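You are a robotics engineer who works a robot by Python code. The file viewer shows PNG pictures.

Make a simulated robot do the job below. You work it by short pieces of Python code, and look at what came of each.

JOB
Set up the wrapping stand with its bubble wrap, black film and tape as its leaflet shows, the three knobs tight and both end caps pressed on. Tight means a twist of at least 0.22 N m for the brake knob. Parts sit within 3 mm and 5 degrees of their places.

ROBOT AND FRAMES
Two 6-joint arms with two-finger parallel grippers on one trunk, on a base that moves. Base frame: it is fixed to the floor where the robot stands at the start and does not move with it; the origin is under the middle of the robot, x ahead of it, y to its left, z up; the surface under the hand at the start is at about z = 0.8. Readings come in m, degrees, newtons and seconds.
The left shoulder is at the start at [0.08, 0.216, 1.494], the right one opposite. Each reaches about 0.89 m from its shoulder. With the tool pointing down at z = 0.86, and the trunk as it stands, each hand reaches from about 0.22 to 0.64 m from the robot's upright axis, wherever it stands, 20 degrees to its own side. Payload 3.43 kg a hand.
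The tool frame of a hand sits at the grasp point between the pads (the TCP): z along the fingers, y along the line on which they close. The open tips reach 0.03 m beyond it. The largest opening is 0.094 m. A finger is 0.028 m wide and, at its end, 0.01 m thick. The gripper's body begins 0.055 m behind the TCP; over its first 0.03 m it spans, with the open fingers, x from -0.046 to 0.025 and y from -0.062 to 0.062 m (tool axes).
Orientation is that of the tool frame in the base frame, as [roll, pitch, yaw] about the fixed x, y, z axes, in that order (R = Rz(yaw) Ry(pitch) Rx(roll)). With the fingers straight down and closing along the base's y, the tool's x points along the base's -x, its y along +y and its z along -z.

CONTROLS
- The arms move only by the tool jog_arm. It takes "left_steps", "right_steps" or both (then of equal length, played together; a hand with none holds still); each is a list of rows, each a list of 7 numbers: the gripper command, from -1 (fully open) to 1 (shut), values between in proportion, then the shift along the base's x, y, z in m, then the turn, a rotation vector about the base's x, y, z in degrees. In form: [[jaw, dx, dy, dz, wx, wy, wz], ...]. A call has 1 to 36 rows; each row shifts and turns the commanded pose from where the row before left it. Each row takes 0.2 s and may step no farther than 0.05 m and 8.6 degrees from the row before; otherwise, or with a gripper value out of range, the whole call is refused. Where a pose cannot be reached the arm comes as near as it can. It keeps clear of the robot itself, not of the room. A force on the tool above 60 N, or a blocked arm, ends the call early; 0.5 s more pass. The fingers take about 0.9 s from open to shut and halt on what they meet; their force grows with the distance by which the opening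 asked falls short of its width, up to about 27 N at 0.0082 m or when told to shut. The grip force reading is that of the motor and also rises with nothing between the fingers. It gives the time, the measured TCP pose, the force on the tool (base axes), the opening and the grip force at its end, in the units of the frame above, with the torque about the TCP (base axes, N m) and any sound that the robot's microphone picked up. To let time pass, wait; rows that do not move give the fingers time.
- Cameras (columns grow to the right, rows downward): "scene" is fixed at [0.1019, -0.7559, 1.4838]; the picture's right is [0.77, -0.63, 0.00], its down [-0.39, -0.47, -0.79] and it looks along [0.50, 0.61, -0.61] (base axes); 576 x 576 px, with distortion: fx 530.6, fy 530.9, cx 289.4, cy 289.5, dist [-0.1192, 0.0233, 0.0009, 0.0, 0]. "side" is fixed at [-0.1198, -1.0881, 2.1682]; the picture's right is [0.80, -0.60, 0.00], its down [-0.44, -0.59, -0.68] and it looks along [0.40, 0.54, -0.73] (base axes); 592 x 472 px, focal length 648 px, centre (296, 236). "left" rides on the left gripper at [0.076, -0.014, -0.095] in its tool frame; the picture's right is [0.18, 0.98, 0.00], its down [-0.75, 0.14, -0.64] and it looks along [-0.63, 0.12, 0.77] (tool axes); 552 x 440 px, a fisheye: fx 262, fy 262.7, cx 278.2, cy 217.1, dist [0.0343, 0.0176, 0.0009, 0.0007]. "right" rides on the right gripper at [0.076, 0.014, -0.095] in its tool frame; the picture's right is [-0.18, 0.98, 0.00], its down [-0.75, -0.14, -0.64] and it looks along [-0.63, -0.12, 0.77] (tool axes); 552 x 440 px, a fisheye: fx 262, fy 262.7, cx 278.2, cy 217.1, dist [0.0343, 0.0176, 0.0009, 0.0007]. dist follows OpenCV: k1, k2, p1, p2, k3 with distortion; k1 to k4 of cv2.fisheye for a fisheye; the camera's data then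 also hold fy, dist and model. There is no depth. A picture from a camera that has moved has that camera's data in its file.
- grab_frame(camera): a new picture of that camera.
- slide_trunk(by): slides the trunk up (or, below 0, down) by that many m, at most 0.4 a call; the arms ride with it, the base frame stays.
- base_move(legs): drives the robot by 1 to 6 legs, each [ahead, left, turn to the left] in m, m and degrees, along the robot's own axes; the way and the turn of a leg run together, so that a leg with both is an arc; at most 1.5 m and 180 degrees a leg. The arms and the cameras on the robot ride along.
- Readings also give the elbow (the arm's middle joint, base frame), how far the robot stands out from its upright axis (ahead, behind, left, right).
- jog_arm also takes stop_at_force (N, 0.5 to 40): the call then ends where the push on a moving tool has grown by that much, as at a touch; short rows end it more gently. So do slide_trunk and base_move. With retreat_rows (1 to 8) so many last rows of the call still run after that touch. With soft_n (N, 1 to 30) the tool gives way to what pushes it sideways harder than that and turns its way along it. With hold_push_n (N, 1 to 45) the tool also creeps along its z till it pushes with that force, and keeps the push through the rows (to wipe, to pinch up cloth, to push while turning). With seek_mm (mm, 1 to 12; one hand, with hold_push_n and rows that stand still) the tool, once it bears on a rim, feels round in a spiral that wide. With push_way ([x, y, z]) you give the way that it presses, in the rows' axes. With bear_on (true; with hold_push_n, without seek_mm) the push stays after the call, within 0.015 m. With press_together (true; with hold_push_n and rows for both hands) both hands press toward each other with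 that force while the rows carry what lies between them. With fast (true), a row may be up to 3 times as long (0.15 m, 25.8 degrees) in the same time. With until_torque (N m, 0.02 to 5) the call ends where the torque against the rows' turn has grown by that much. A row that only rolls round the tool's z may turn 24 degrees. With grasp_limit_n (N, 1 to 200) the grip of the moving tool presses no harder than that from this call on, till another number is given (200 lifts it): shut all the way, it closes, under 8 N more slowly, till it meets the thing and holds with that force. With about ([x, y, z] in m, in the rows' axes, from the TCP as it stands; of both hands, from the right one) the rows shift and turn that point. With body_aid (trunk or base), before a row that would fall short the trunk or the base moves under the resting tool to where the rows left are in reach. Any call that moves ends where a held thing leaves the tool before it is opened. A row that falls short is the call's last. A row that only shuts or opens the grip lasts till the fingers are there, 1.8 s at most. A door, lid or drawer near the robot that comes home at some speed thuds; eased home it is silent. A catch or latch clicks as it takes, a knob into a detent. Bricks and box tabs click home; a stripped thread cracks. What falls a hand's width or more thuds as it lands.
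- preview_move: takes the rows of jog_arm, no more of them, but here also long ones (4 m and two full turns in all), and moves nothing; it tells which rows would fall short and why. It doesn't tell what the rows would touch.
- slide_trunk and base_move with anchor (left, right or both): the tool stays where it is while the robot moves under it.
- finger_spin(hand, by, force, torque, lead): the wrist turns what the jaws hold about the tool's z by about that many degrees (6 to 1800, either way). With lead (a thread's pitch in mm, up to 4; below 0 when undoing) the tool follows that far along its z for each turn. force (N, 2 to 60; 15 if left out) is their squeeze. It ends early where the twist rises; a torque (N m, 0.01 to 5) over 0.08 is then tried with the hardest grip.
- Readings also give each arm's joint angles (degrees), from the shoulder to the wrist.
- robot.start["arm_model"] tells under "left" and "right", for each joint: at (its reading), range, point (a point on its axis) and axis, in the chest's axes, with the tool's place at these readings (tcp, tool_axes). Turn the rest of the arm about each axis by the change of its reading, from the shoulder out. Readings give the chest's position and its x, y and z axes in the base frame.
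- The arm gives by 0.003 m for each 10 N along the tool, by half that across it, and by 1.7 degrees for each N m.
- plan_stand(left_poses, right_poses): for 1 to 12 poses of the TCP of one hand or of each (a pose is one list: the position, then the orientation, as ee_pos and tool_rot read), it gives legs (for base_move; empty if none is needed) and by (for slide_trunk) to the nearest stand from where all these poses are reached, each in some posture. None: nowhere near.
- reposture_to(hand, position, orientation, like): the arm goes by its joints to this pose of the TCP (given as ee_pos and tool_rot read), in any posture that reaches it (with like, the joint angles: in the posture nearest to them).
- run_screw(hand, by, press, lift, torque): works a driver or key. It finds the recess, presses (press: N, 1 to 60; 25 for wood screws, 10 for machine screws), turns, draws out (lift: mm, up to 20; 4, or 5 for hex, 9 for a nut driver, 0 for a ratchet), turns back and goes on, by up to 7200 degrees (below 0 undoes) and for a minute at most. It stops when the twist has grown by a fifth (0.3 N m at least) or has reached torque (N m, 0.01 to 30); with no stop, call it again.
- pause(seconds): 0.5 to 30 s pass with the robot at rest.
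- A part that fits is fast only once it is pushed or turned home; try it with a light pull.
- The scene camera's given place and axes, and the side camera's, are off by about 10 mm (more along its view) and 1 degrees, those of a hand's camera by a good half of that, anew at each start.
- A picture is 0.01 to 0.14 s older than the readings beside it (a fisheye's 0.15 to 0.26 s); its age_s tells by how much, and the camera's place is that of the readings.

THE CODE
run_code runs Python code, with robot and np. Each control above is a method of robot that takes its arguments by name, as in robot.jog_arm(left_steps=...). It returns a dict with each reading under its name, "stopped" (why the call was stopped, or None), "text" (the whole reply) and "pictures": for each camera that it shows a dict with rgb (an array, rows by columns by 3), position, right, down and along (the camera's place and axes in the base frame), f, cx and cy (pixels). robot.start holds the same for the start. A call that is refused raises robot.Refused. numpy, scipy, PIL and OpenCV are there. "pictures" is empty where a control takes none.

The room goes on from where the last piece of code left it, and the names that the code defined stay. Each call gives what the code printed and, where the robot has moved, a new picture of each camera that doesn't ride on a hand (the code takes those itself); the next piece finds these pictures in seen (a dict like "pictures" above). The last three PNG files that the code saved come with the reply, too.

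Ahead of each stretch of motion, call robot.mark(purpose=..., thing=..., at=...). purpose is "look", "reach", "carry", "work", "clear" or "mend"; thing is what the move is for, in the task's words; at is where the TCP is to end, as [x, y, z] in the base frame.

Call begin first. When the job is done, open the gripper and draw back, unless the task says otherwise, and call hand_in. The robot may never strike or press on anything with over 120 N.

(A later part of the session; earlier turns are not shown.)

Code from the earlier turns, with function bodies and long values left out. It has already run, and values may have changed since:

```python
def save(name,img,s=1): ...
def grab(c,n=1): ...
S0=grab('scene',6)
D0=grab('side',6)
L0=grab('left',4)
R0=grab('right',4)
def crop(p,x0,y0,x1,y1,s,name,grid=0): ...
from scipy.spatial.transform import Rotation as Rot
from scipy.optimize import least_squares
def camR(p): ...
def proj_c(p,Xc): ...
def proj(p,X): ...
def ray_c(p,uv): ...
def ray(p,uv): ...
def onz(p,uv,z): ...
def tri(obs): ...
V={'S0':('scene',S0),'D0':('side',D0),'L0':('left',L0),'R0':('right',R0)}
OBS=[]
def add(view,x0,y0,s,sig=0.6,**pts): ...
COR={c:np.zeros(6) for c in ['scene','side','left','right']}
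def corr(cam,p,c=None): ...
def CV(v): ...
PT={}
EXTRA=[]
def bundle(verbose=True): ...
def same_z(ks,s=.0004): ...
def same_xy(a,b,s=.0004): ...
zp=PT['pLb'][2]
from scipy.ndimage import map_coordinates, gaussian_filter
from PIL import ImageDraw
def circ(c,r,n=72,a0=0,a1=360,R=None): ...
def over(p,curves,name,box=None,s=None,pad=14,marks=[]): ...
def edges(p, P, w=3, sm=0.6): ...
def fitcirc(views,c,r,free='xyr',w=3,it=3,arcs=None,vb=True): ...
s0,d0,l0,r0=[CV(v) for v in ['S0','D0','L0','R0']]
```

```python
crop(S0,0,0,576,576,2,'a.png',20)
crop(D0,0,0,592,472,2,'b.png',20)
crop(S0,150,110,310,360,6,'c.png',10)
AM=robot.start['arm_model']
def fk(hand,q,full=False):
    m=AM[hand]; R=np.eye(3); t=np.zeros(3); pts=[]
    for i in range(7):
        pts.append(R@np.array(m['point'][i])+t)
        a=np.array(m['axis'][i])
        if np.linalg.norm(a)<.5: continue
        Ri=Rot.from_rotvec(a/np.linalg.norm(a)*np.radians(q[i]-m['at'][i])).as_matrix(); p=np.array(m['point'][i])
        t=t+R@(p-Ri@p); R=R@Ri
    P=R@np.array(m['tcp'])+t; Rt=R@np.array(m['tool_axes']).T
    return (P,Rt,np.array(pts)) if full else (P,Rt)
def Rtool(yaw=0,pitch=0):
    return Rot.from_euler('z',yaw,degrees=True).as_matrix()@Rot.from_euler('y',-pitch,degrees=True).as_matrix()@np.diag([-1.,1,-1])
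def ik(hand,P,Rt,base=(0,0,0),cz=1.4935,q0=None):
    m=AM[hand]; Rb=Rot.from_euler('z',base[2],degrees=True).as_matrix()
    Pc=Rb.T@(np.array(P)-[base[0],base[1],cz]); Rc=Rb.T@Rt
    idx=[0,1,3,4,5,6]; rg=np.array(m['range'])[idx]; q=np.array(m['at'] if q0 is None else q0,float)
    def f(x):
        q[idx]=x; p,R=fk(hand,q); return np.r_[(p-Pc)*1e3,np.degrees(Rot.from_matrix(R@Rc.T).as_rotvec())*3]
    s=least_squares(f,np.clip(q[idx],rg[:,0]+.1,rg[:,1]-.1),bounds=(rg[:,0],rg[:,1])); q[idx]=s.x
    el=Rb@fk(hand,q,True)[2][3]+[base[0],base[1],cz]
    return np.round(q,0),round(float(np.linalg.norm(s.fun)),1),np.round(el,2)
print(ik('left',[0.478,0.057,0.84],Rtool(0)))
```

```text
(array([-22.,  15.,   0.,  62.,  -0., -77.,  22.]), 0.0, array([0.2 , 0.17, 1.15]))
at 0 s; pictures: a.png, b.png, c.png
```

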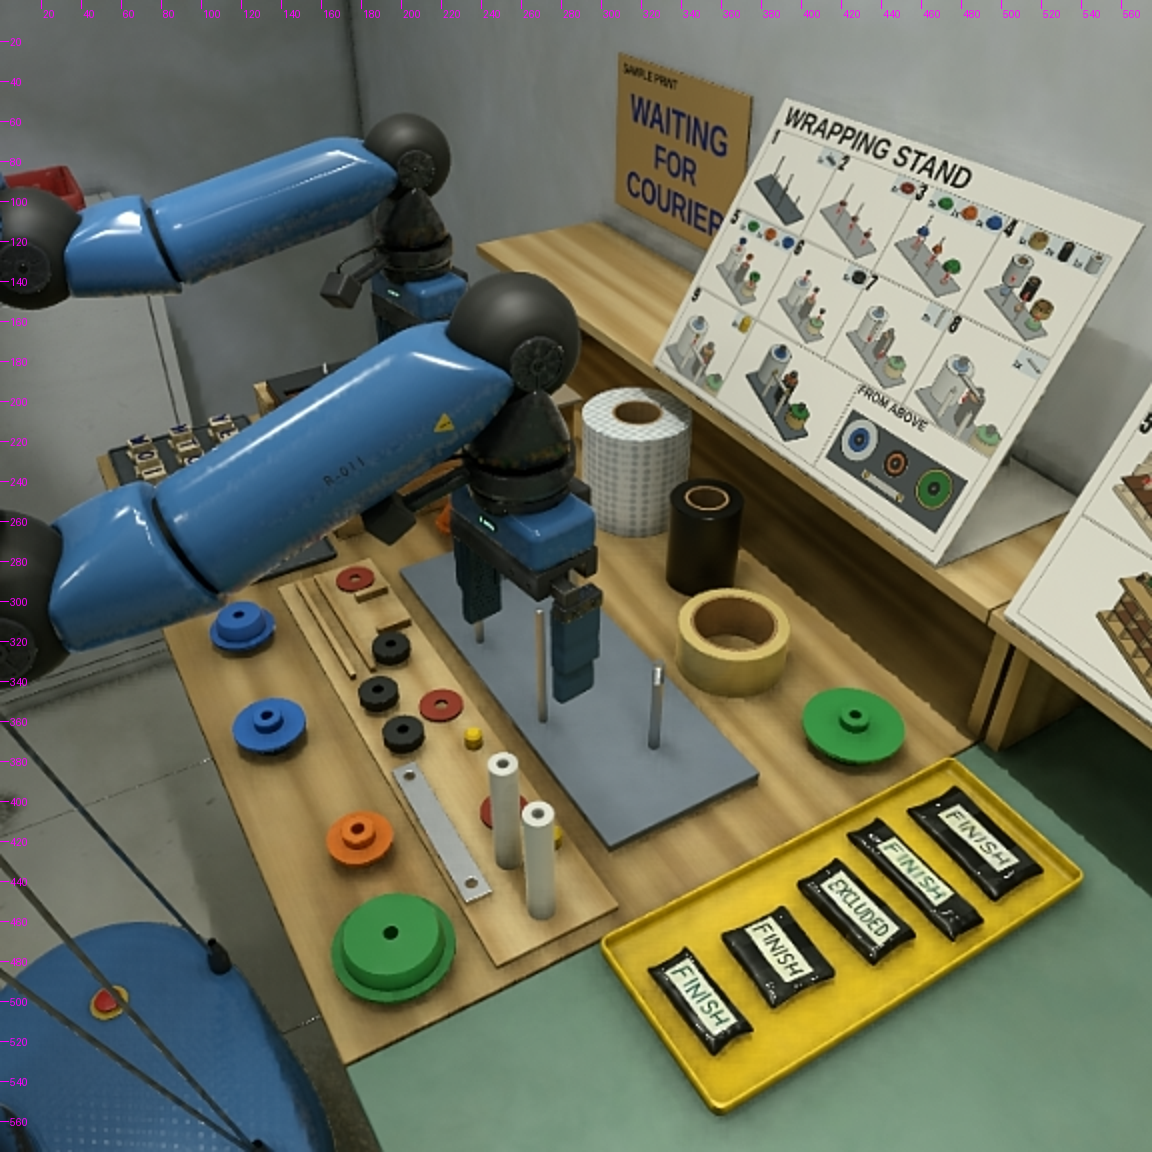

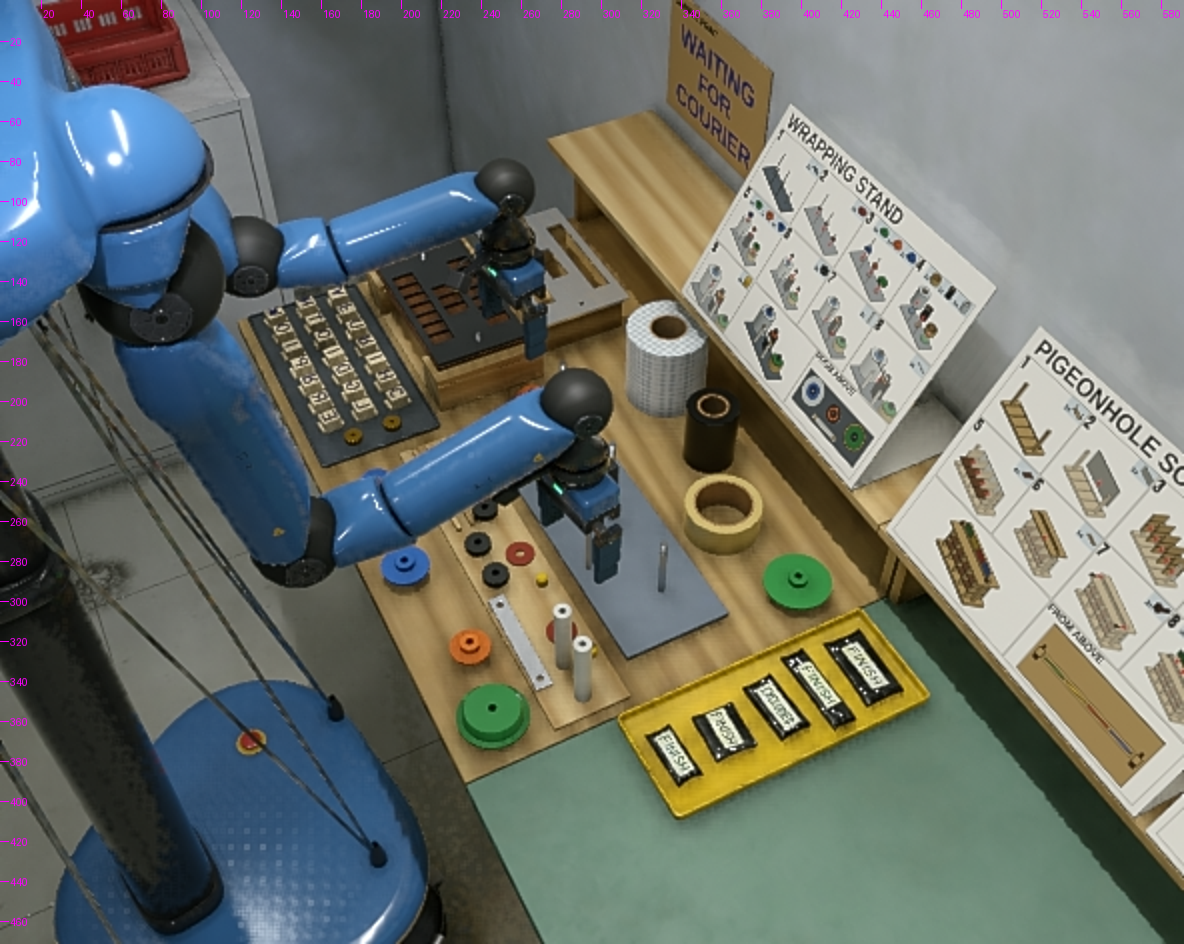

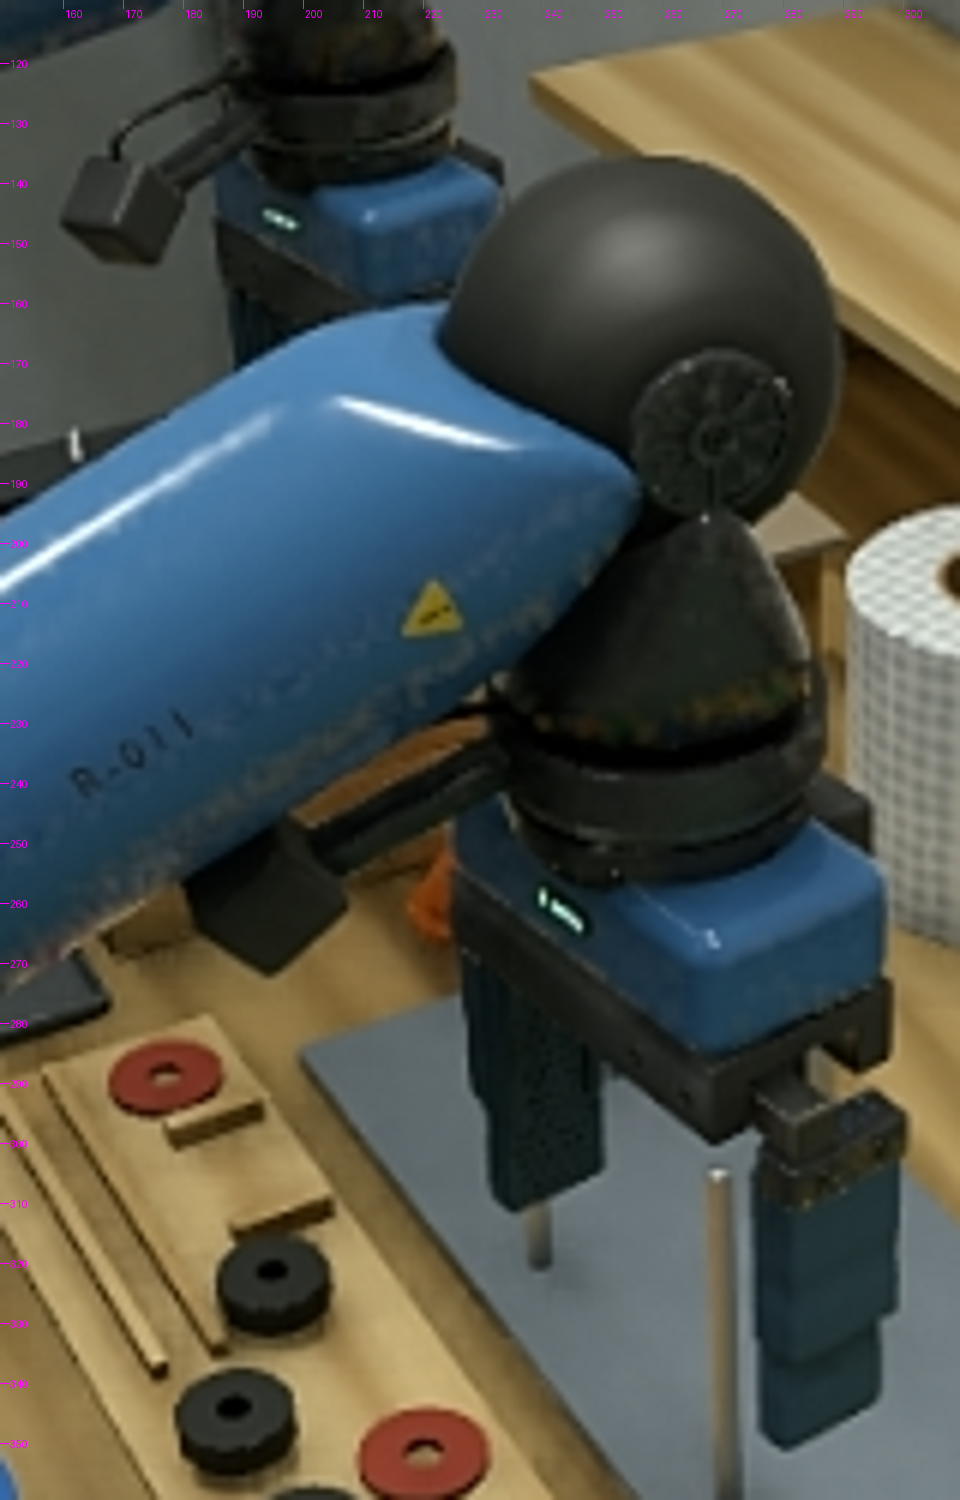

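```python
for nm,a,b in [('shelfL',(477,246),(548,141)),('shelfR',(992,610),(880,526)),('leafBL',(653,366),(683,291)),('leafBR',(935,565),(855,488)),('leafTL',(786,97),(791,104)),('leafTR',(1144,222),(997,286)),('tabNR',(345,1064),(467,784)),('tabNL',(97,463),(238,325)),('anchL',(219,955),(335,705)),('anchR',(258,1146),(378,852)),('tabFR',(977,744),(886,600)),('trayFL',(950,759),(863,608))]:
    print(nm,tri([(s0,np.array(a)/2-.5),(d0,np.array(b)/2-.5)]))
print('box corner low',onz(l0,[180+1045/7,1405/7],0.86),onz(d0,[170+252/5,130+375/5],0.805),onz(d0,[170+508/5,130+300/5],0.805),onz(l0,[765/2,125/2],0.805),onz(l0,[647/2,355/2],0.805))
print('box top',tri([(l0,np.array([833,177])/2),(d0,np.array([170+247/5,130+268/5]))]))
Y=-8.7
tests=[('left','w1',[0.478,0.057,0.84],Y),('left','B hi',[0.599,-0.043,1.13],Y),('left','B lo',[0.599,-0.043,0.93],Y),('left','blueLo',[0.349,0.054,0.84],Y),('left','blueUp',[0.308,-0.09,0.85],Y),('left','bub',[0.76,-0.01,0.93],Y),('left','bub side',[0.805,0.025,0.93],Y),('left','bub hi',[0.78,0.0,1.13],Y),('left','film',[0.768,-0.16,0.91],Y),('left','F hi',[0.578,-0.18,1.09],Y),
 ('right','film',[0.768,-0.16,0.91],Y),('right','film hi',[0.74,-0.16,1.08],Y),('right','F hi',[0.578,-0.18,1.09],Y),('right','grUp',[0.706,-0.414,0.85],Y),('right','grLo',[0.278,-0.345,0.84],Y),('right','grLo hi',[0.278,-0.345,0.98],Y),('right','orUp',[0.307,-0.25,0.85],Y),('right','slv hi',[0.39,-0.33,1.06],Y),('right','pR hi',[0.503,-0.232,1.07],Y),('right','T hi',[0.557,-0.317,1.02],Y)]
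for base,cz in [((0,0,0),1.4935),((0.10,0,0),1.4935),((0.08,0,0),1.42),((0.10,-0.05,0),1.42),((0.06,-0.08,0),1.38)]:
    print(base,cz)
    for h,n,p,y in tests:
        q,e,el=ik(h,p,Rtool(y),base,cz); print('  ',h,n,q,e,el)
```

```text
05 ] [0.5054 0.1444 0.805 ] [0.6748 0.1178 0.805 ]
box top (array([0.5171, 0.155 , 0.879 ]), [array([-2. ,  0.2]), array([-0.6, -0.4])])
(0, 0, 0) 1.4935
   left w1 [-22.  15.   0.  62.  -0. -77.  13.] 0.0 [0.2  0.17 1.15]
   left B hi [ -26.   42.    0.   69.    0. -112.   18.] 0.0 [0.32 0.09 1.25]
   left B lo [-26.  48.   0.  21.   0. -70.  18.] 0.0 [0.34 0.08 1.28]
   left blueLo [-31.  -5.   0.  86.   0. -81.  22.] 0.0 [0.08 0.21 1.13]
   left blueUp [-53.   6.   0.  76.   0. -82.  45.] 0.0 [0.12 0.16 1.14]
   left bub [-18.  55.   0.  12.  -0. -49.  10.] 85.4 [0.38 0.12 1.31]
   left bub side [-15.  55.   0.  12.  -0. -46.   6.] 108.3 [0.39 0.13 1.32]
   left bub hi [-17.  71.   0.  12.  -0. -73.   8.] 43.5 [0.42 0.11 1.41]
   left film [-29.  54.   0.  12.  -0. -41.  20.] 140.6 [0.36 0.06 1.31]
   left F hi [-38.  55.   0.  38.   0. -93.  30.] 0.0 [0.33 0.02 1.31]
   right film [ -5.  53.   0.  12.  -0. -49.  13.] 75.8 [ 0.39 -0.19  1.3 ]
   right film hi [ -5.  67.   0.  12.   0. -77.  14.] 7.1 [ 0.43 -0.19  1.38]
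   right F hi [  -4.   27.    0.   89.    0. -115.   13.] 4.1 [ 0.27 -0.2   1.19]
   right grUp [ 18.  48.   0.  12.  -0. -44.  -9.] 80.3 [ 0.36 -0.3   1.28]
   right grLo [ 33. -17.   0.  97.  -0. -80. -24.] 0.0 [ 0.02 -0.18  1.14]
   right grLo hi [  33.  -18.    0.  123.   -0. -105.  -24.] 0.0 [ 0.01 -0.17  1.14]
   right orUp [  9. -18.   0. 100.   0. -82.   0.] 0.0 [ 0.   -0.2   1.14]
   right slv hi [  20.   -3.    0.  123.   -0. -115.  -12.] 16.8 [ 0.1  -0.22  1.13]
   right pR hi [   2.   13.    0.  106.    0. -115.    6.] 12.8 [ 0.2  -0.22  1.15]
   right T hi [  12.   22.    0.   84.    0. -106.   -3.] 0.0 [ 0.25 -0.25  1.17]
(0.1, 0, 0) 1.4935
   left w1 [-28.  -1.   0.  82.   0. -81.  19.] 0.0 [0.21 0.2  1.13]
   left B hi [ -32.   25.    0.   97.    0. -115.   23.] 27.3 [0.34 0.12 1.18]
   left B lo [-32.  23.   0.  67.   0. -90.  23.] 0.0 [0.33 0.12 1.17]
   left blueLo [-44. -17.   0.  97.   0. -80.  35.] 0.0 [0.13 0.27 1.14]
   left blueUp [-67.  -3.   0.  86.   0. -83.  59.] 0.0 [0.19 0.2  1.13]
   left bub [-21.  53.   0.  12.  -0. -60.  13.] 24.4 [0.47 0.1  1.31]
   left bub side [-17.  54.   0.  12.  -0. -56.   8.] 44.0 [0.48 0.12 1.31]
   left bub hi [ -20.   55.    0.   45.    0. -100.   11.] 0.0 [0.48 0.11 1.32]
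   left film [-33.  53.   0.  12.  -0. -49.  24.] 80.7 [0.44 0.05 1.3 ]
   left F hi [ -45.   37.    0.   72.    0. -109.   36.] 0.0 [0.36 0.04 1.23]
   right film [ -5.  51.   0.  12.   0. -61.  14.] 12.8 [ 0.48 -0.19  1.29]
   right film hi [  -6.   37.    0.   70.    0. -107.   14.] 0.0 [ 0.43 -0.19  1.23]
   right F hi [  -5.    8.    0.  114.    0. -115.   14.] 26.4 [ 0.27 -0.21  1.14]
   right grUp [ 21.  45.   0.  12.  -0. -53. -12.] 21.8 [ 0.45 -0.32  1.27]
   right grLo [ 53. -28.   0. 104.  -0. -76. -44.] 0.0 [ 0.1  -0.11  1.16]
   right grLo hi [  53.  -31.    0.  132.   -0. -100.  -44.] 0.0 [ 0.09 -0.09  1.16]
   right orUp [ 15. -33.   0. 109.  -0. -76.  -6.] 0.0 [ 0.02 -0.17  1.17]
   right slv hi [  29.  -17.    0.  136.   -0. -115.  -20.] 13.6 [ 0.12 -0.18  1.14]
   right pR hi [   3.   -4.    0.  125.    0. -115.    6.] 21.8 [ 0.19 -0.22  1.13]
   right T hi [  15.    7.    0.  105.    0. -112.   -6.] 0.0 [ 0.26 -0.24  1.14]
(0.08, 0, 0) 1.42
   left w1 [-27.  -0.   0.  94.   0. -94.  18.] 0.0 [0.19 0.2  1.06]
   left B hi [ -30.   29.    0.  102.    0. -115.   22.] 57.4 [0.34 0.11 1.12]
   left B lo [ -30.   26.    0.   75.    0. -101.   22.] 0.0 [0.32 0.12 1.11]
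   left blueLo [-41. -17.   0. 110.   0. -93.  32.] 0.0 [0.11 0.26 1.06]
   left blueUp [-64.  -3.   0.  99.   0. -96.  55.] 0.0 [0.17 0.2  1.06]
   left bub [-21.  60.   0.  12.  -0. -69.  12.] 12.1 [0.47 0.1  1.27]
   left bub side [-16.  60.   0.  12.  -0. -65.   8.] 32.1 [0.48 0.12 1.27]
   left bub hi [ -19.   63.    0.   42.    0. -105.   10.] 0.0 [0.48 0.1  1.29]
   left film [-32.  59.   0.  12.   0. -57.  23.] 65.6 [0.44 0.04 1.27]
   left F hi [ -43.   43.    0.   74.    0. -115.   35.] 8.6 [0.36 0.03 1.18]
   right film [ -5.  55.   0.  19.   0. -74.  14.] 0.0 [ 0.48 -0.19  1.24]
   right film hi [  -5.   44.    0.   71.    0. -115.   14.] 0.0 [ 0.44 -0.19  1.19]
   right F hi [  -5.   11.    0.  121.    0. -115.   14.] 59.2 [ 0.27 -0.21  1.07]
   right grUp [ 20.  52.   0.  12.  -0. -64. -11.] 1.8 [ 0.45 -0.32  1.23]
   right grLo [ 48. -29.   0. 118.  -0. -90. -39.] 0.0 [ 0.06 -0.11  1.08]
   right grLo hi [  48.  -27.    0.  142.   -0. -115.  -39.] 2.3 [ 0.07 -0.12  1.08]
   right orUp [ 13. -33.   0. 122.  -0. -89.  -4.] 0.0 [-0.   -0.18  1.1 ]
   right slv hi [  26.  -16.    0.  146.   -0. -115.  -18.] 49.4 [ 0.1  -0.19  1.06]
   right pR hi [   3.   -2.    0.  133.    0. -115.    6.] 56.5 [ 0.18 -0.22  1.06]
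   right T hi [  14.   10.    0.  113.    0. -115.   -6.] 26.8 [ 0.26 -0.24  1.07]
(0.1, -0.05, 0) 1.42
   left w1 [-20.  -6.   0. 101.   0. -95.  11.] 0.0 [0.18 0.17 1.06]
   left B hi [ -26.   21.    0.  114.    0. -115.   18.] 68.7 [0.33 0.09 1.09]
   left B lo [ -26.   19.    0.   86.    0. -105.   18.] 0.0 [0.32 0.1  1.09]
   left blueLo [-33. -24.   0. 116.   0. -91.  25.] 0.0 [0.08 0.23 1.07]
   left blueUp [-63. -11.   0. 107.   0. -96.  55.] 0.0 [0.16 0.2  1.06]
   left bub [-17.  48.   0.  36.  -0. -84.   8.] 0.0 [0.46 0.08 1.21]
   left bub side [-13.  60.   0.  12.  -0. -69.   4.] 11.9 [0.5  0.09 1.27]
   left bub hi [ -15.   55.    0.   59.    0. -114.    7.] 0.0 [0.49 0.08 1.24]
   left film [-29.  59.   0.  12.   0. -62.  20.] 37.7 [0.47 0.01 1.26]
   left F hi [ -41.   32.    0.   91.    0. -115.   32.] 32.2 [0.35 0.02 1.13]
   right film [-10.  47.   0.  35.   0. -81.  19.] 0.0 [ 0.46 -0.21  1.2 ]
   right film hi [ -11.   42.    0.   75.    0. -115.   19.] 6.6 [ 0.44 -0.22  1.17]
   right F hi [ -12.    9.    0.  124.    0. -115.   21.] 60.9 [ 0.27 -0.25  1.07]
   right grUp [ 16.  35.   0.  44.  -0. -80.  -7.] 0.0 [ 0.41 -0.33  1.15]
   right grLo [ 39. -37.   0. 122.  -0. -85. -30.] 0.0 [ 0.03 -0.15  1.11]
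   right grLo hi [  39.  -36.    0.  147.   -0. -111.  -30.] 0.4 [ 0.04 -0.15  1.11]
   right orUp [ -7. -37.   0. 124.   0. -87.  16.] 0.0 [-0.01 -0.29  1.11]
   right slv hi [  17.  -21.    0.  147.    0. -115.   -8.] 48.7 [ 0.09 -0.24  1.07]
   right pR hi [  -6.   -5.    0.  137.    0. -115.   15.] 56.8 [ 0.18 -0.27  1.06]
   right T hi [   8.    5.    0.  119.    0. -115.    1.] 30.2 [ 0.25 -0.27  1.06]
(0.06, -0.08, 0) 1.38
   left w1 [ -13.   -1.    0.  103.   -0. -102.    4.] 0.0 [0.17 0.13 1.02]
   left B hi [ -21.   27.    0.  111.   -0. -115.   13.] 80.5 [0.32 0.06 1.07]
   left B lo [ -21.   24.    0.   85.    0. -109.   13.] 0.0 [0.31 0.07 1.06]
   left blueLo [ -21.  -21.    0.  120.    0. -100.   13.] 0.0 [0.05 0.17 1.03]
   left blueUp [ -53.  -12.    0.  115.    0. -103.   45.] 0.0 [0.12 0.16 1.02]
   left bub [-13.  60.   0.  20.  -0. -79.   5.] 0.0 [0.46 0.06 1.23]
   left bub side [ -9.  64.   0.  12.  -0. -71.   1.] 22.6 [0.48 0.08 1.25]
   left bub hi [ -12.   65.    0.   45.   -0. -110.    3.] 0.0 [0.48 0.06 1.26]
   left film [-25.  62.   0.  12.  -0. -65.  17.] 40.5 [ 0.45 -0.01  1.24]
   left F hi [ -36.   36.    0.   91.    0. -115.   27.] 46.4 [ 0.34 -0.01  1.11]
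   right film [-12.  62.   0.  12.   0. -72.  21.] 7.7 [ 0.47 -0.22  1.24]
   right film hi [ -13.   53.    0.   61.    0. -114.   21.] 0.0 [ 0.44 -0.23  1.19]
   right F hi [ -15.   18.    0.  118.    0. -115.   23.] 72.0 [ 0.28 -0.26  1.05]
   right grUp [ 12.  42.   0.  40.  -0. -82.  -3.] 0.0 [ 0.4  -0.35  1.13]
   right grLo [ 20. -34.   0. 128.  -0. -94. -11.] 0.0 [-0.02 -0.24  1.06]
   right grLo hi [  20.  -30.    0.  147.    0. -115.  -11.] 28.4 [-0.   -0.24  1.05]
   right orUp [-15. -29.   0. 128.   0. -98.  24.] 0.0 [-0.   -0.33  1.05]
   right slv hi [   8.  -15.    0.  147.    0. -115.    1.] 72.4 [ 0.08 -0.29  1.02]
   right pR hi [ -10.    3.    0.  134.    0. -115.   19.] 74.0 [ 0.19 -0.29  1.02]
   right T hi [   3.   11.    0.  117.    0. -115.    6.] 45.2 [ 0.24 -0.3   1.03]
at 0 s; pictures: none, as the robot has not moved
```

```python
for nm,a,b in [('shelfL',(477,246),(548,141)),('shelfR',(992,610),(880,526)),('leafBL',(653,366),(683,291)),('leafBR',(935,565),(855,488)),('leafTL',(786,97),(791,104)),('leafTR',(1144,222),(997,286)),('tabNR',(345,1064),(467,784)),('tabNL',(97,463),(238,325)),('anchL',(219,955),(335,705)),('anchR',(258,1146),(378,852)),('tabFR',(977,744),(886,600)),('trayFL',(950,759),(863,608))]:
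    print(nm,tri([(s0,np.array(a)/2-.5),(d0,np.array(b)/2-.5)]))
for d in np.arange(0.15,0.69,0.03):
    ok=[z for z in np.arange(0.80,1.3,0.01) if ik('right',[0.08+d,-0.216,z],Rtool(0))[1]<0.5]
    print('%.2f'%d, (round(min(ok),2),round(max(ok),2)) if ok else None)
print(robot.preview_move(right_steps=[[-1,0.27,-0.09,-0.17,0,0,0]])['text'])
print(robot.preview_move(right_steps=[[-1,0.075,0.085,0.03,0,0,0]])['text'])
```

```text
shelfL (array([0.8918, 0.4114, 0.9757]), [array([ 0.3, -0.3]), array([-0.3,  0.3])])
shelfR (array([ 0.7446, -0.4885,  0.9807]), [array([0.6, 0.2]), array([-0.3, -0.1])])
leafBL (array([ 0.8361, -0.0036,  0.9699]), [array([ 0.5, -0.2]), array([-0.4,  0.1])])
leafBR (array([ 0.77  , -0.4204,  0.9712]), [array([1.2, 0.6]), array([-0.7, -0.5])])
leafTL (array([ 0.9698, -0.0394,  1.2412]), [array([ 0.5, -0.1]), array([-0.4,  0.1])])
leafTR (array([ 0.9058, -0.4487,  1.2417]), [array([ 0.3, -0. ]), array([-0.2, -0. ])])
tabNR (array([ 0.1986, -0.4173,  0.846 ]), [array([-1. ,  0.8]), array([ 0.6, -0.4])])
tabNL (array([0.3497, 0.5001, 0.8016]), [array([ 0.1, -0.5]), array([-0. ,  0.4])])
anchL (array([0.2239, 0.096 , 0.3215]), [array([-0.7, -1. ]), array([0.6, 0.8])])
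anchR (array([ 0.1467, -0.1887,  0.3717]), [array([-0.2,  2.6]), array([ 0.1, -1.8])])
tabFR (array([ 0.789 , -0.494 ,  0.8057]), [array([0.9, 0.6]), array([-0.5, -0.5])])
trayFL (array([ 0.7541, -0.488 ,  0.8076]), [array([ 0.4, -0.1]), array([-0.2,  0. ])])
0.15 (np.float64(0.8), np.float64(1.05))
0.18 (np.float64(0.8), np.float64(1.04))
0.21 (np.float64(0.8), np.float64(1.03))
0.24 (np.float64(0.8), np.float64(1.03))
0.27 (np.float64(0.8), np.float64(1.02))
0.30 (np.float64(0.8), np.float64(1.02))
0.33 (np.float64(0.8), np.float64(1.02))
0.36 (np.float64(0.8), np.float64(1.03))
0.39 (np.float64(0.8), np.float64(1.03))
0.42 (np.float64(0.8), np.float64(1.04))
0.45 (np.float64(0.8), np.float64(1.05))
0.48 (np.float64(0.81), np.float64(1.07))
0.51 (np.float64(0.84), np.float64(1.09))
0.54 (np.float64(0.87), np.float64(1.11))
0.57 (np.float64(0.92), np.float64(1.14))
0.60 (np.float64(0.96), np.float64(1.17))
0.63 (np.float64(1.03), np.float64(1.22))
0.66 (np.float64(1.11), np.float64(1.29))
right hand would fall short: row 1 (row 1: the arm is stretched; short by 0.098 m and 0.0 degrees; the last pose is in reach with the trunk moved by -0.25 m; with body_aid the robot looks for a place from which the rows are in reach)
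right hand would fall short: row 1 (row 1: joint 5 at its end (1 is at the shoulder); short by 0.03 m and 0.0 degrees; no clear posture reaches the last pose from here; it does with the base 0.0 m ahead and 0.1 to the left; it does with the tool turned by [-15.0, 0.0, 0.0] degrees about the base axes; with body_aid the robot looks for a place from which the rows are in reach)
at 0 s; pictures: scene, side
```

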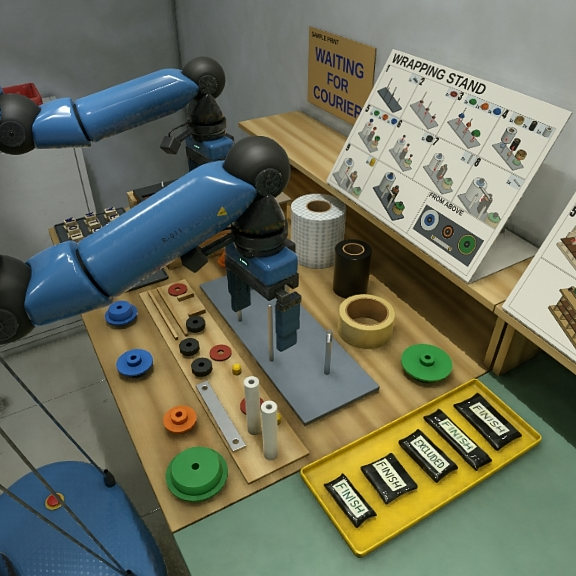

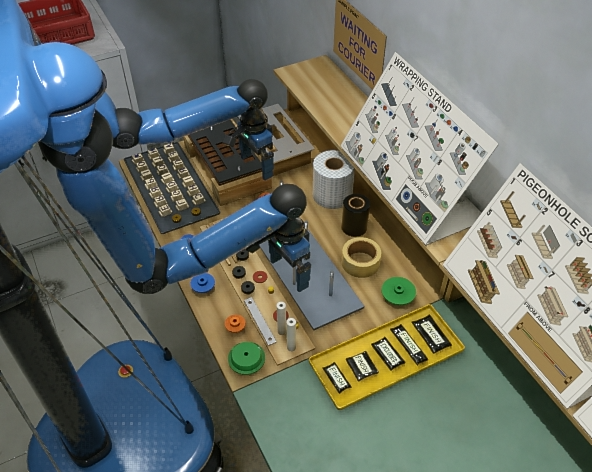

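```python
def pose(r,h):
    return np.array(r[h+'_ee_pos']),Rot.from_euler('xyz',r[h+'_tool_rot'],degrees=True).as_matrix()
def seg(a,b,n=20): return np.linspace(a,b,n)
def fingers(w):
    C=[]
    for sg in(-1,1):
        yi,yo=sg*w/2,sg*(w/2+.01)
        pts=[(.014,yi,.03),(-.014,yi,.03),(-.014,yo,.03),(.014,yo,.03)]
        C.append(np.vstack([seg(pts[i],pts[(i+1)%4]) for i in range(4)]+[seg(p,np.array(p)-[0,0,.03]) for p in pts]))
    return C
Pr,Rr=pose(robot.start,'right'); Pl,Rl=pose(robot.start,'left')
over(s0,[Pr+c@Rr.T for c in fingers(.094)],'a.png')
over(r0,[Pr+c@Rr.T for c in fingers(.094)],'b.png',pad=20)
over(l0,[Pl+c@Rl.T for c in fingers(.094)],'c.png',pad=20)
```

```text
a.png box (217, 274, 312, 370) s 12
b.png box (135, 137, 413, 281) s 4
c.png box (144, 117, 424, 263) s 4
at 0 s; pictures: a.png, b.png, c.png
```

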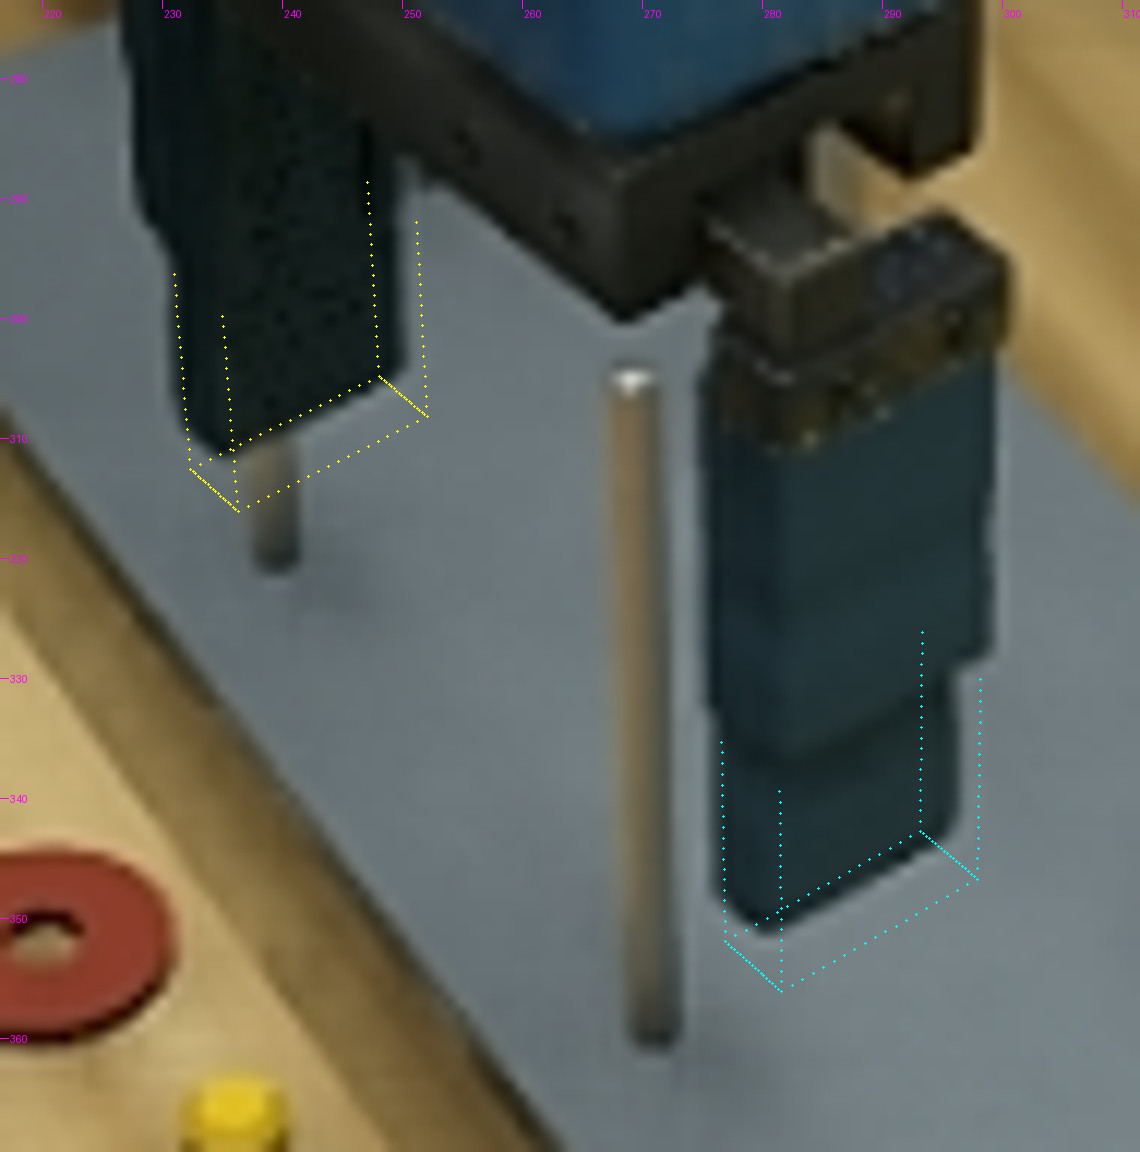

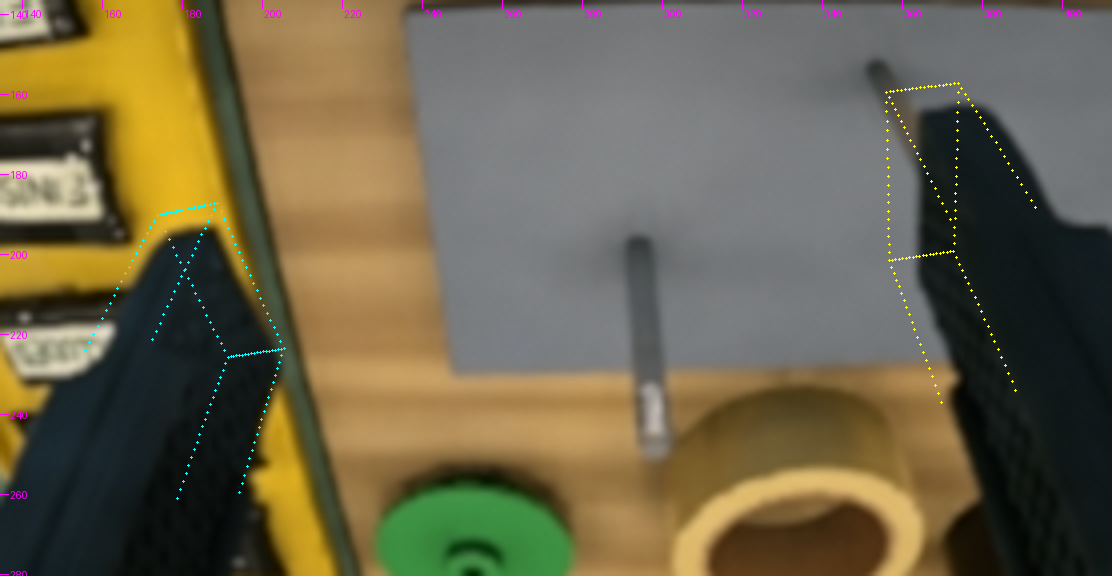

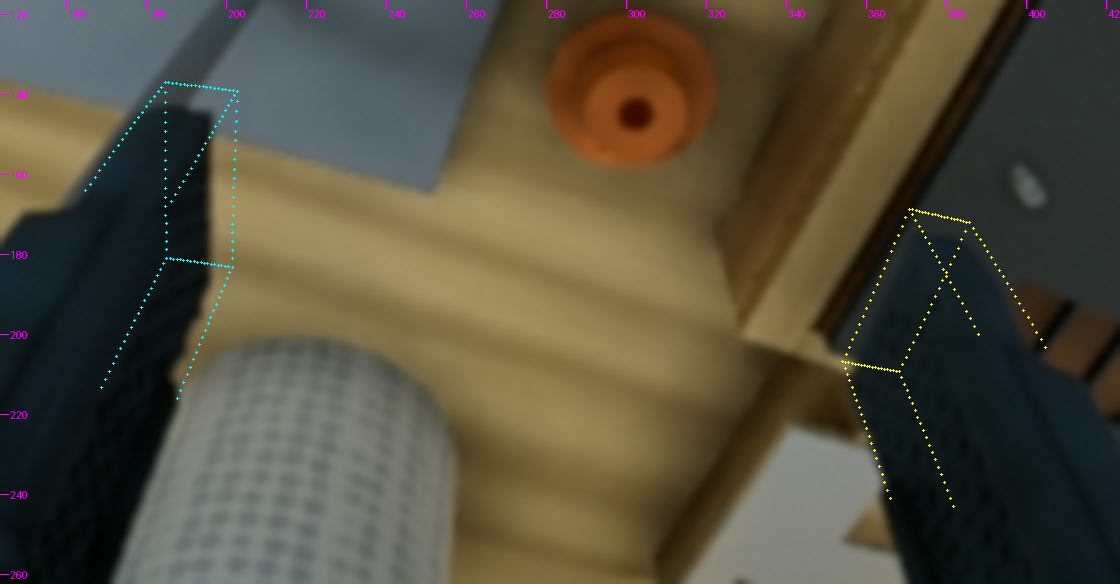

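```python
FIX=[]
def fixpt(view,X,x0,y0,s,XY,sig): FIX.append((view,np.array(X),np.array([x0+XY[0]/s-.5,y0+XY[1]/s-.5]),sig))
tr=lambda x,y:Pr+Rr@[x,y,.03]; tl=lambda x,y:Pl+Rl@[x,y,.03]
fixpt('S0',tr(.014,-.057),217,274,12,(762,942),1.); fixpt('S0',tr(-.014,-.057),217,274,12,(953,838),1.)
fixpt('S0',tr(.014,.047),217,274,12,(222,462),.7); fixpt('S0',tr(-.014,.047),217,274,12,(406,372),.7)
fixpt('R0',tr(.014,.047),135,137,4,(920,109),1); fixpt('R0',tr(-.014,.047),135,137,4,(919,283),1.3)
fixpt('R0',tr(.014,-.047),135,137,4,(215,228),1); fixpt('R0',tr(-.014,-.047),135,137,4,(277,358),1.5)
fixpt('L0',tl(.014,-.047),144,117,4,(211,114),1); fixpt('L0',tl(-.014,-.047),144,117,4,(209,285),1.3)
fixpt('L0',tl(.014,.047),144,117,4,(915,230),1.2); fixpt('L0',tl(-.014,.047),144,117,4,(848,372),1.5)
def fixres(D,C): return np.concatenate([(proj(corr(V[v][0],V[v][1],C[V[v][0]]),X)[0]-uv)/sg for v,X,uv,sg in FIX])
EXTRA.append(fixres)
bundle()
print(np.round(fixres(PT,COR).reshape(-1,2),1))
```

```text
scene [13.8  2.8 -8. ] [-0.23 -0.11 -0.14] sd [2.3 2.6 3.2] [0.18 0.16 0.2 ]
side [ 3.1 -0.6 -1.6] [-0.66 -0.24 -0.35] sd [5.6 5.8 6. ] [0.2  0.19 0.2 ]
left [-1.  -1.5  6.5] [-0.15  0.05 -0.25] sd [0.6 0.7 0.9] [0.23 0.19 0.14]
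right [-0.3 -9.5  3.7] [ 0.39 -0.04 -0.04] sd [0.6 0.6 0.8] [0.2  0.16 0.11]
w1 [0.4789 0.0588 0.806 ] sd [1.  1.  1.7] S0:0.2 R0:0.4 L0:0.2
w2 [ 0.4459 -0.1568  0.806 ] sd [1.  1.1 1.8] S0:0.4 D0:0.1 R0:0.2
kA [ 0.446  -0.0722  0.8231] sd [1.4 2.5 2.9] S0:0.1 D0:0.2 R0:0.1
kB [ 0.4044 -0.1184  0.823 ] sd [1.1 2.1 2.9] S0:0.2 D0:0.2 R0:0.1
kC [ 0.3954 -0.1758  0.8231] sd [1.  1.6 2.9] S0:0.1 D0:0.1 R0:0.1
cap1 [ 0.4411 -0.2155  0.8194] sd [1.3 1.4 3.1] S0:0.4 D0:0.4 R0:0.2
barL [ 0.3759 -0.2152  0.811 ] sd [0.9 0.9 1.8] S0:0.2 D0:0.2 R0:0.2
barR [ 0.3547 -0.3372  0.811 ] sd [1.  0.8 1.8] S0:0.1 D0:0.2 R0:0.1
slvL [ 0.3932 -0.3332  0.9151] sd [0.7 0.6 1.1] S0:0.0 D0:0.1 R0:0.0
slvR [ 0.385  -0.3853  0.9151] sd [0.7 0.7 1.1] S0:0.1 D0:0.2 R0:0.1
trFL [0.5116 0.0859 0.8019] sd [1.1 1.1 1.4] S0:0.3 R0:0.3 L0:0.3
trFR [ 0.4319 -0.42    0.8019] sd [1.1 1.  1.4] S0:0.3 D0:0.2 R0:0.4
trNR [ 0.3309 -0.404   0.802 ] sd [1.1 0.9 1.4] S0:0.3 D0:0.3 R0:0.3
plNL [0.5218 0.0393 0.8098] sd [1.  1.  1.3] S0:1.6 R0:0.3 L0:0.6
plNR [ 0.4594 -0.376   0.8098] sd [1.1 0.9 1.3] S0:0.6 D0:1.0 R0:1.2
pLb [ 0.5223 -0.1095  0.81  ] sd [0.8 0.6 1.3] S0:0.3 R0:0.3 L0:0.1
pRb [ 0.5043 -0.2332  0.81  ] sd [0.9 0.8 1.3] S0:0.4 D0:0.3 R0:0.4 L0:0.2
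blueUp [ 0.3075 -0.0921  0.8296] sd [3.1 8.6 9.3] S0:0.1 D0:0.1
orUp [ 0.3062 -0.254   0.8326] sd [ 4.3  9.9 13.3] S0:0.0 D0:0.0
grLo [ 0.2782 -0.3468  0.8268] sd [ 5.7 12.7 20.4] S0:0.0 D0:0.0
plFR [ 0.6063 -0.3988  0.8099] sd [1.4 1.1 1.4] S0:0.3 D0:0.2 R0:0.4
sTb [ 0.5595 -0.3189  0.8101] sd [1.1 0.7 1.4] S0:0.4 D0:0.4 R0:0.1 L0:0.0
sTt [ 0.5594 -0.3189  0.9065] sd [1.1 0.7 1.3] S0:0.3 D0:0.5 R0:0.3
grUp [ 0.7095 -0.4155  0.8274] sd [1.8 1.3 1.9] S0:0.2 D0:0.2 R0:0.4 L0:0.5
tape [ 0.7002 -0.2737  0.8428] sd [1.5 1.  1.7] S0:0.4 D0:0.6 R0:0.5 L0:0.3
film [ 0.7718 -0.1599  0.8969] sd [6.6 6.3 7. ] S0:0.0 D0:0.0
bub [ 0.8048 -0.0159  0.9212] sd [6.8 7.3 6.7] S0:0.1 D0:0.2
sBt [ 0.6007 -0.042   0.98  ] sd [1.2 0.9 1.5] D0:0.3 R0:0.3
sFt [ 0.5805 -0.1836  0.9558] sd [1.  1.5 1.4] D0:0.6 L0:0.2
pLt [ 0.5222 -0.1096  0.9338] sd [0.7 0.6 0.9] R0:0.4 L0:0.4
orLo [0.6211 0.0735 0.827 ] sd [1.5 1.2 2.4] R0:0.0 L0:0.0
sBb [ 0.6007 -0.042   0.8101] sd [1.1 0.8 1.4] L0:0.5 R0:0.9
[[-0.3 -0. ]
 [ 0.1 -0.6]
 [-0.3  0.3]
 [ 0.3 -0.1]
 [-1.   0.5]
 [-0.9  0.2]
 [ 0.1 -1.4]
 [ 1.3  2.4]
 [ 0.7 -2. ]
 [ 0.3  0.4]
 [-0.1 -0.3]
 [-0.7  2.2]]
at 0 s; pictures: none, as the robot has not moved
```

```python
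ST=dict(robot.start)
def upd(r,show=True):
    for k,v in r.items():
        if k not in('pictures',): ST[k]=v
    if show: print(r['text'])
    return r
robot.mark(purpose='reach',thing='washer (step up to the bench)',at=[0.5724,0.0379,1.0225])
r=upd(robot.base_move(legs=[[0.07,0.003,-6]],anchor='left'))
```

```text
time_s: 1.9
left_ee_pos: [0.5731, 0.0354, 1.0226]
left_tool_rot: [-179.9, 0.4, 179.8]
left_ft_force: [-0.4, -0.1, 0.8]
left_ft_torque: [0.01, 0.0, -0.01]
left_grip_width: 0.0939
left_finger_force: 0.0
left_joint angles: [-16.9, 13.9, 0.0, 96.6, 0.0, -110.2, 22.8]
left_elbow: [0.2836, 0.1594, 1.1497]
right_ee_pos: [0.4632, -0.3617, 1.0213]
right_tool_rot: [-180.0, -0.1, 174.0]
right_ft_force: [0.3, 0.1, 1.0]
right_ft_torque: [-0.01, -0.02, 0.0]
right_grip_width: 0.0941
right_finger_force: 0.1
right_joint angles: [16.2, 3.1, 0.0, 110.5, 0.0, -113.6, -16.2]
right_elbow: [0.1756, -0.2471, 1.1349]
trunk travel left (down, up): [-0.826, 0.014]
robot x, y, heading: [0.07, -0.0002, -6.2]
stands out: [0.544, 0.392, 0.319, 0.379]
chest position: [0.0709, -0.0012, 1.4933]
chest axes: [[0.9945, -0.105, -0.0012], [0.105, 0.9945, 0.0001], [0.0012, -0.0003, 1.0]]
at 2 s; pictures: scene, side
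```

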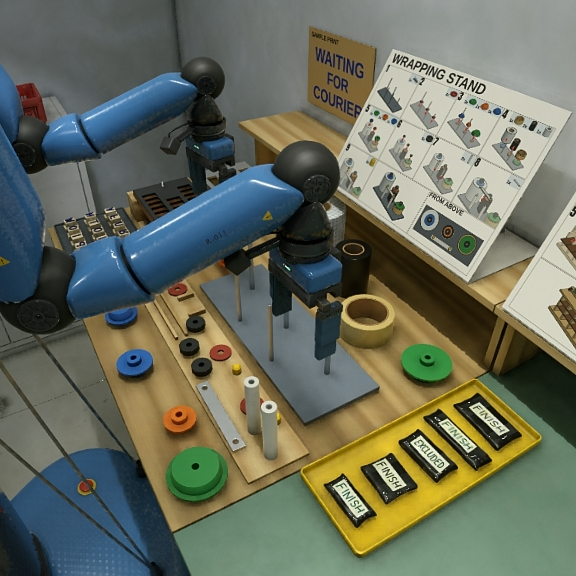

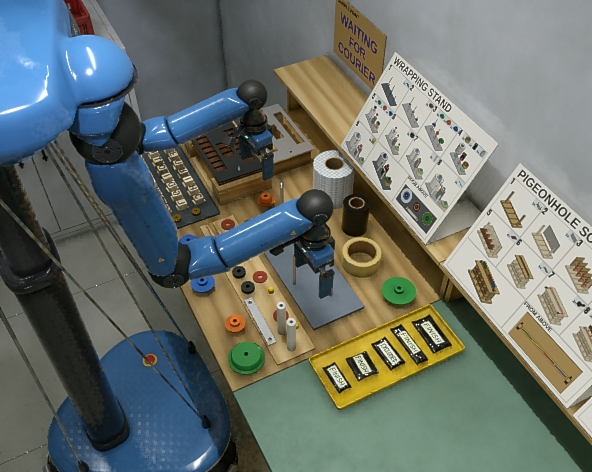

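```python
CAMT={'left':np.array([.076,-.014,-.095]),'right':np.array([.076,.014,-.095])}
RCT={h:np.diag([-1.,1,-1]).T@camR(p) for h,p in (('left',L0),('right',R0))}
def snap(name,cam,n=3):
    p=grab(cam,n); V[name]=(cam,p)
    if cam in CAMT:
        r=robot.grab_frame(camera=cam); 
        P,R=pose(ST,cam); p['ee']=(P,R); p['w']=ST[cam+'_grip_width']
        print(name,'cam in tool',np.round(R.T@(p['position']-P)*1e3,1),'rot',np.round(np.degrees(Rot.from_matrix(R.T@camR(p)@RCT[cam].T).as_rotvec()),2))
    return CV(name)
s1=snap('S1','scene'); d1=snap('D1','side'); l1=snap('L1','left'); r1=snap('R1','right')
print(robot.grab_frame(camera='left')['text'])
# circular features: name -> list of (radius, dz)
FE={'w1':[.0056,.02],'w2':[.0056,.02],'w3':[.0056,.02],'kA':[.0048],'kB':[.0048],'kC':[.0048],'slvL':[.011,.0043],'slvR':[.011,.0043],'barL':[.0045],'barR':[.0045],'orLo':[.005],'grUp':[.005],'tape':[.0525],'blueUp':[.005],'orUp':[.005],'grLo':[.005],'blueLo':[.005]}
PT['w3']=onz(CV('R0'),[170+896/7-.5,654/7-.5],PT['w2'][2]); PT['blueLo']=onz(CV('S0'),[90+147/5-.5,240+336/5-.5],0.827)
save('a.png',r1['rgb'],2); crop(s1,190,200,350,350,7,'b.png',10); crop(d1,220,140,380,300,7,'c.png',10)
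```

```text
L1 cam in tool [ 78.5 -15.1 -94.6] rot [-0.02  0.12 -0.13]
R1 cam in tool [ 77.8  14.7 -94.6] rot [-0.01  0.    0.06]
taken
at 2 s; pictures: a.png, b.png, c.png
```

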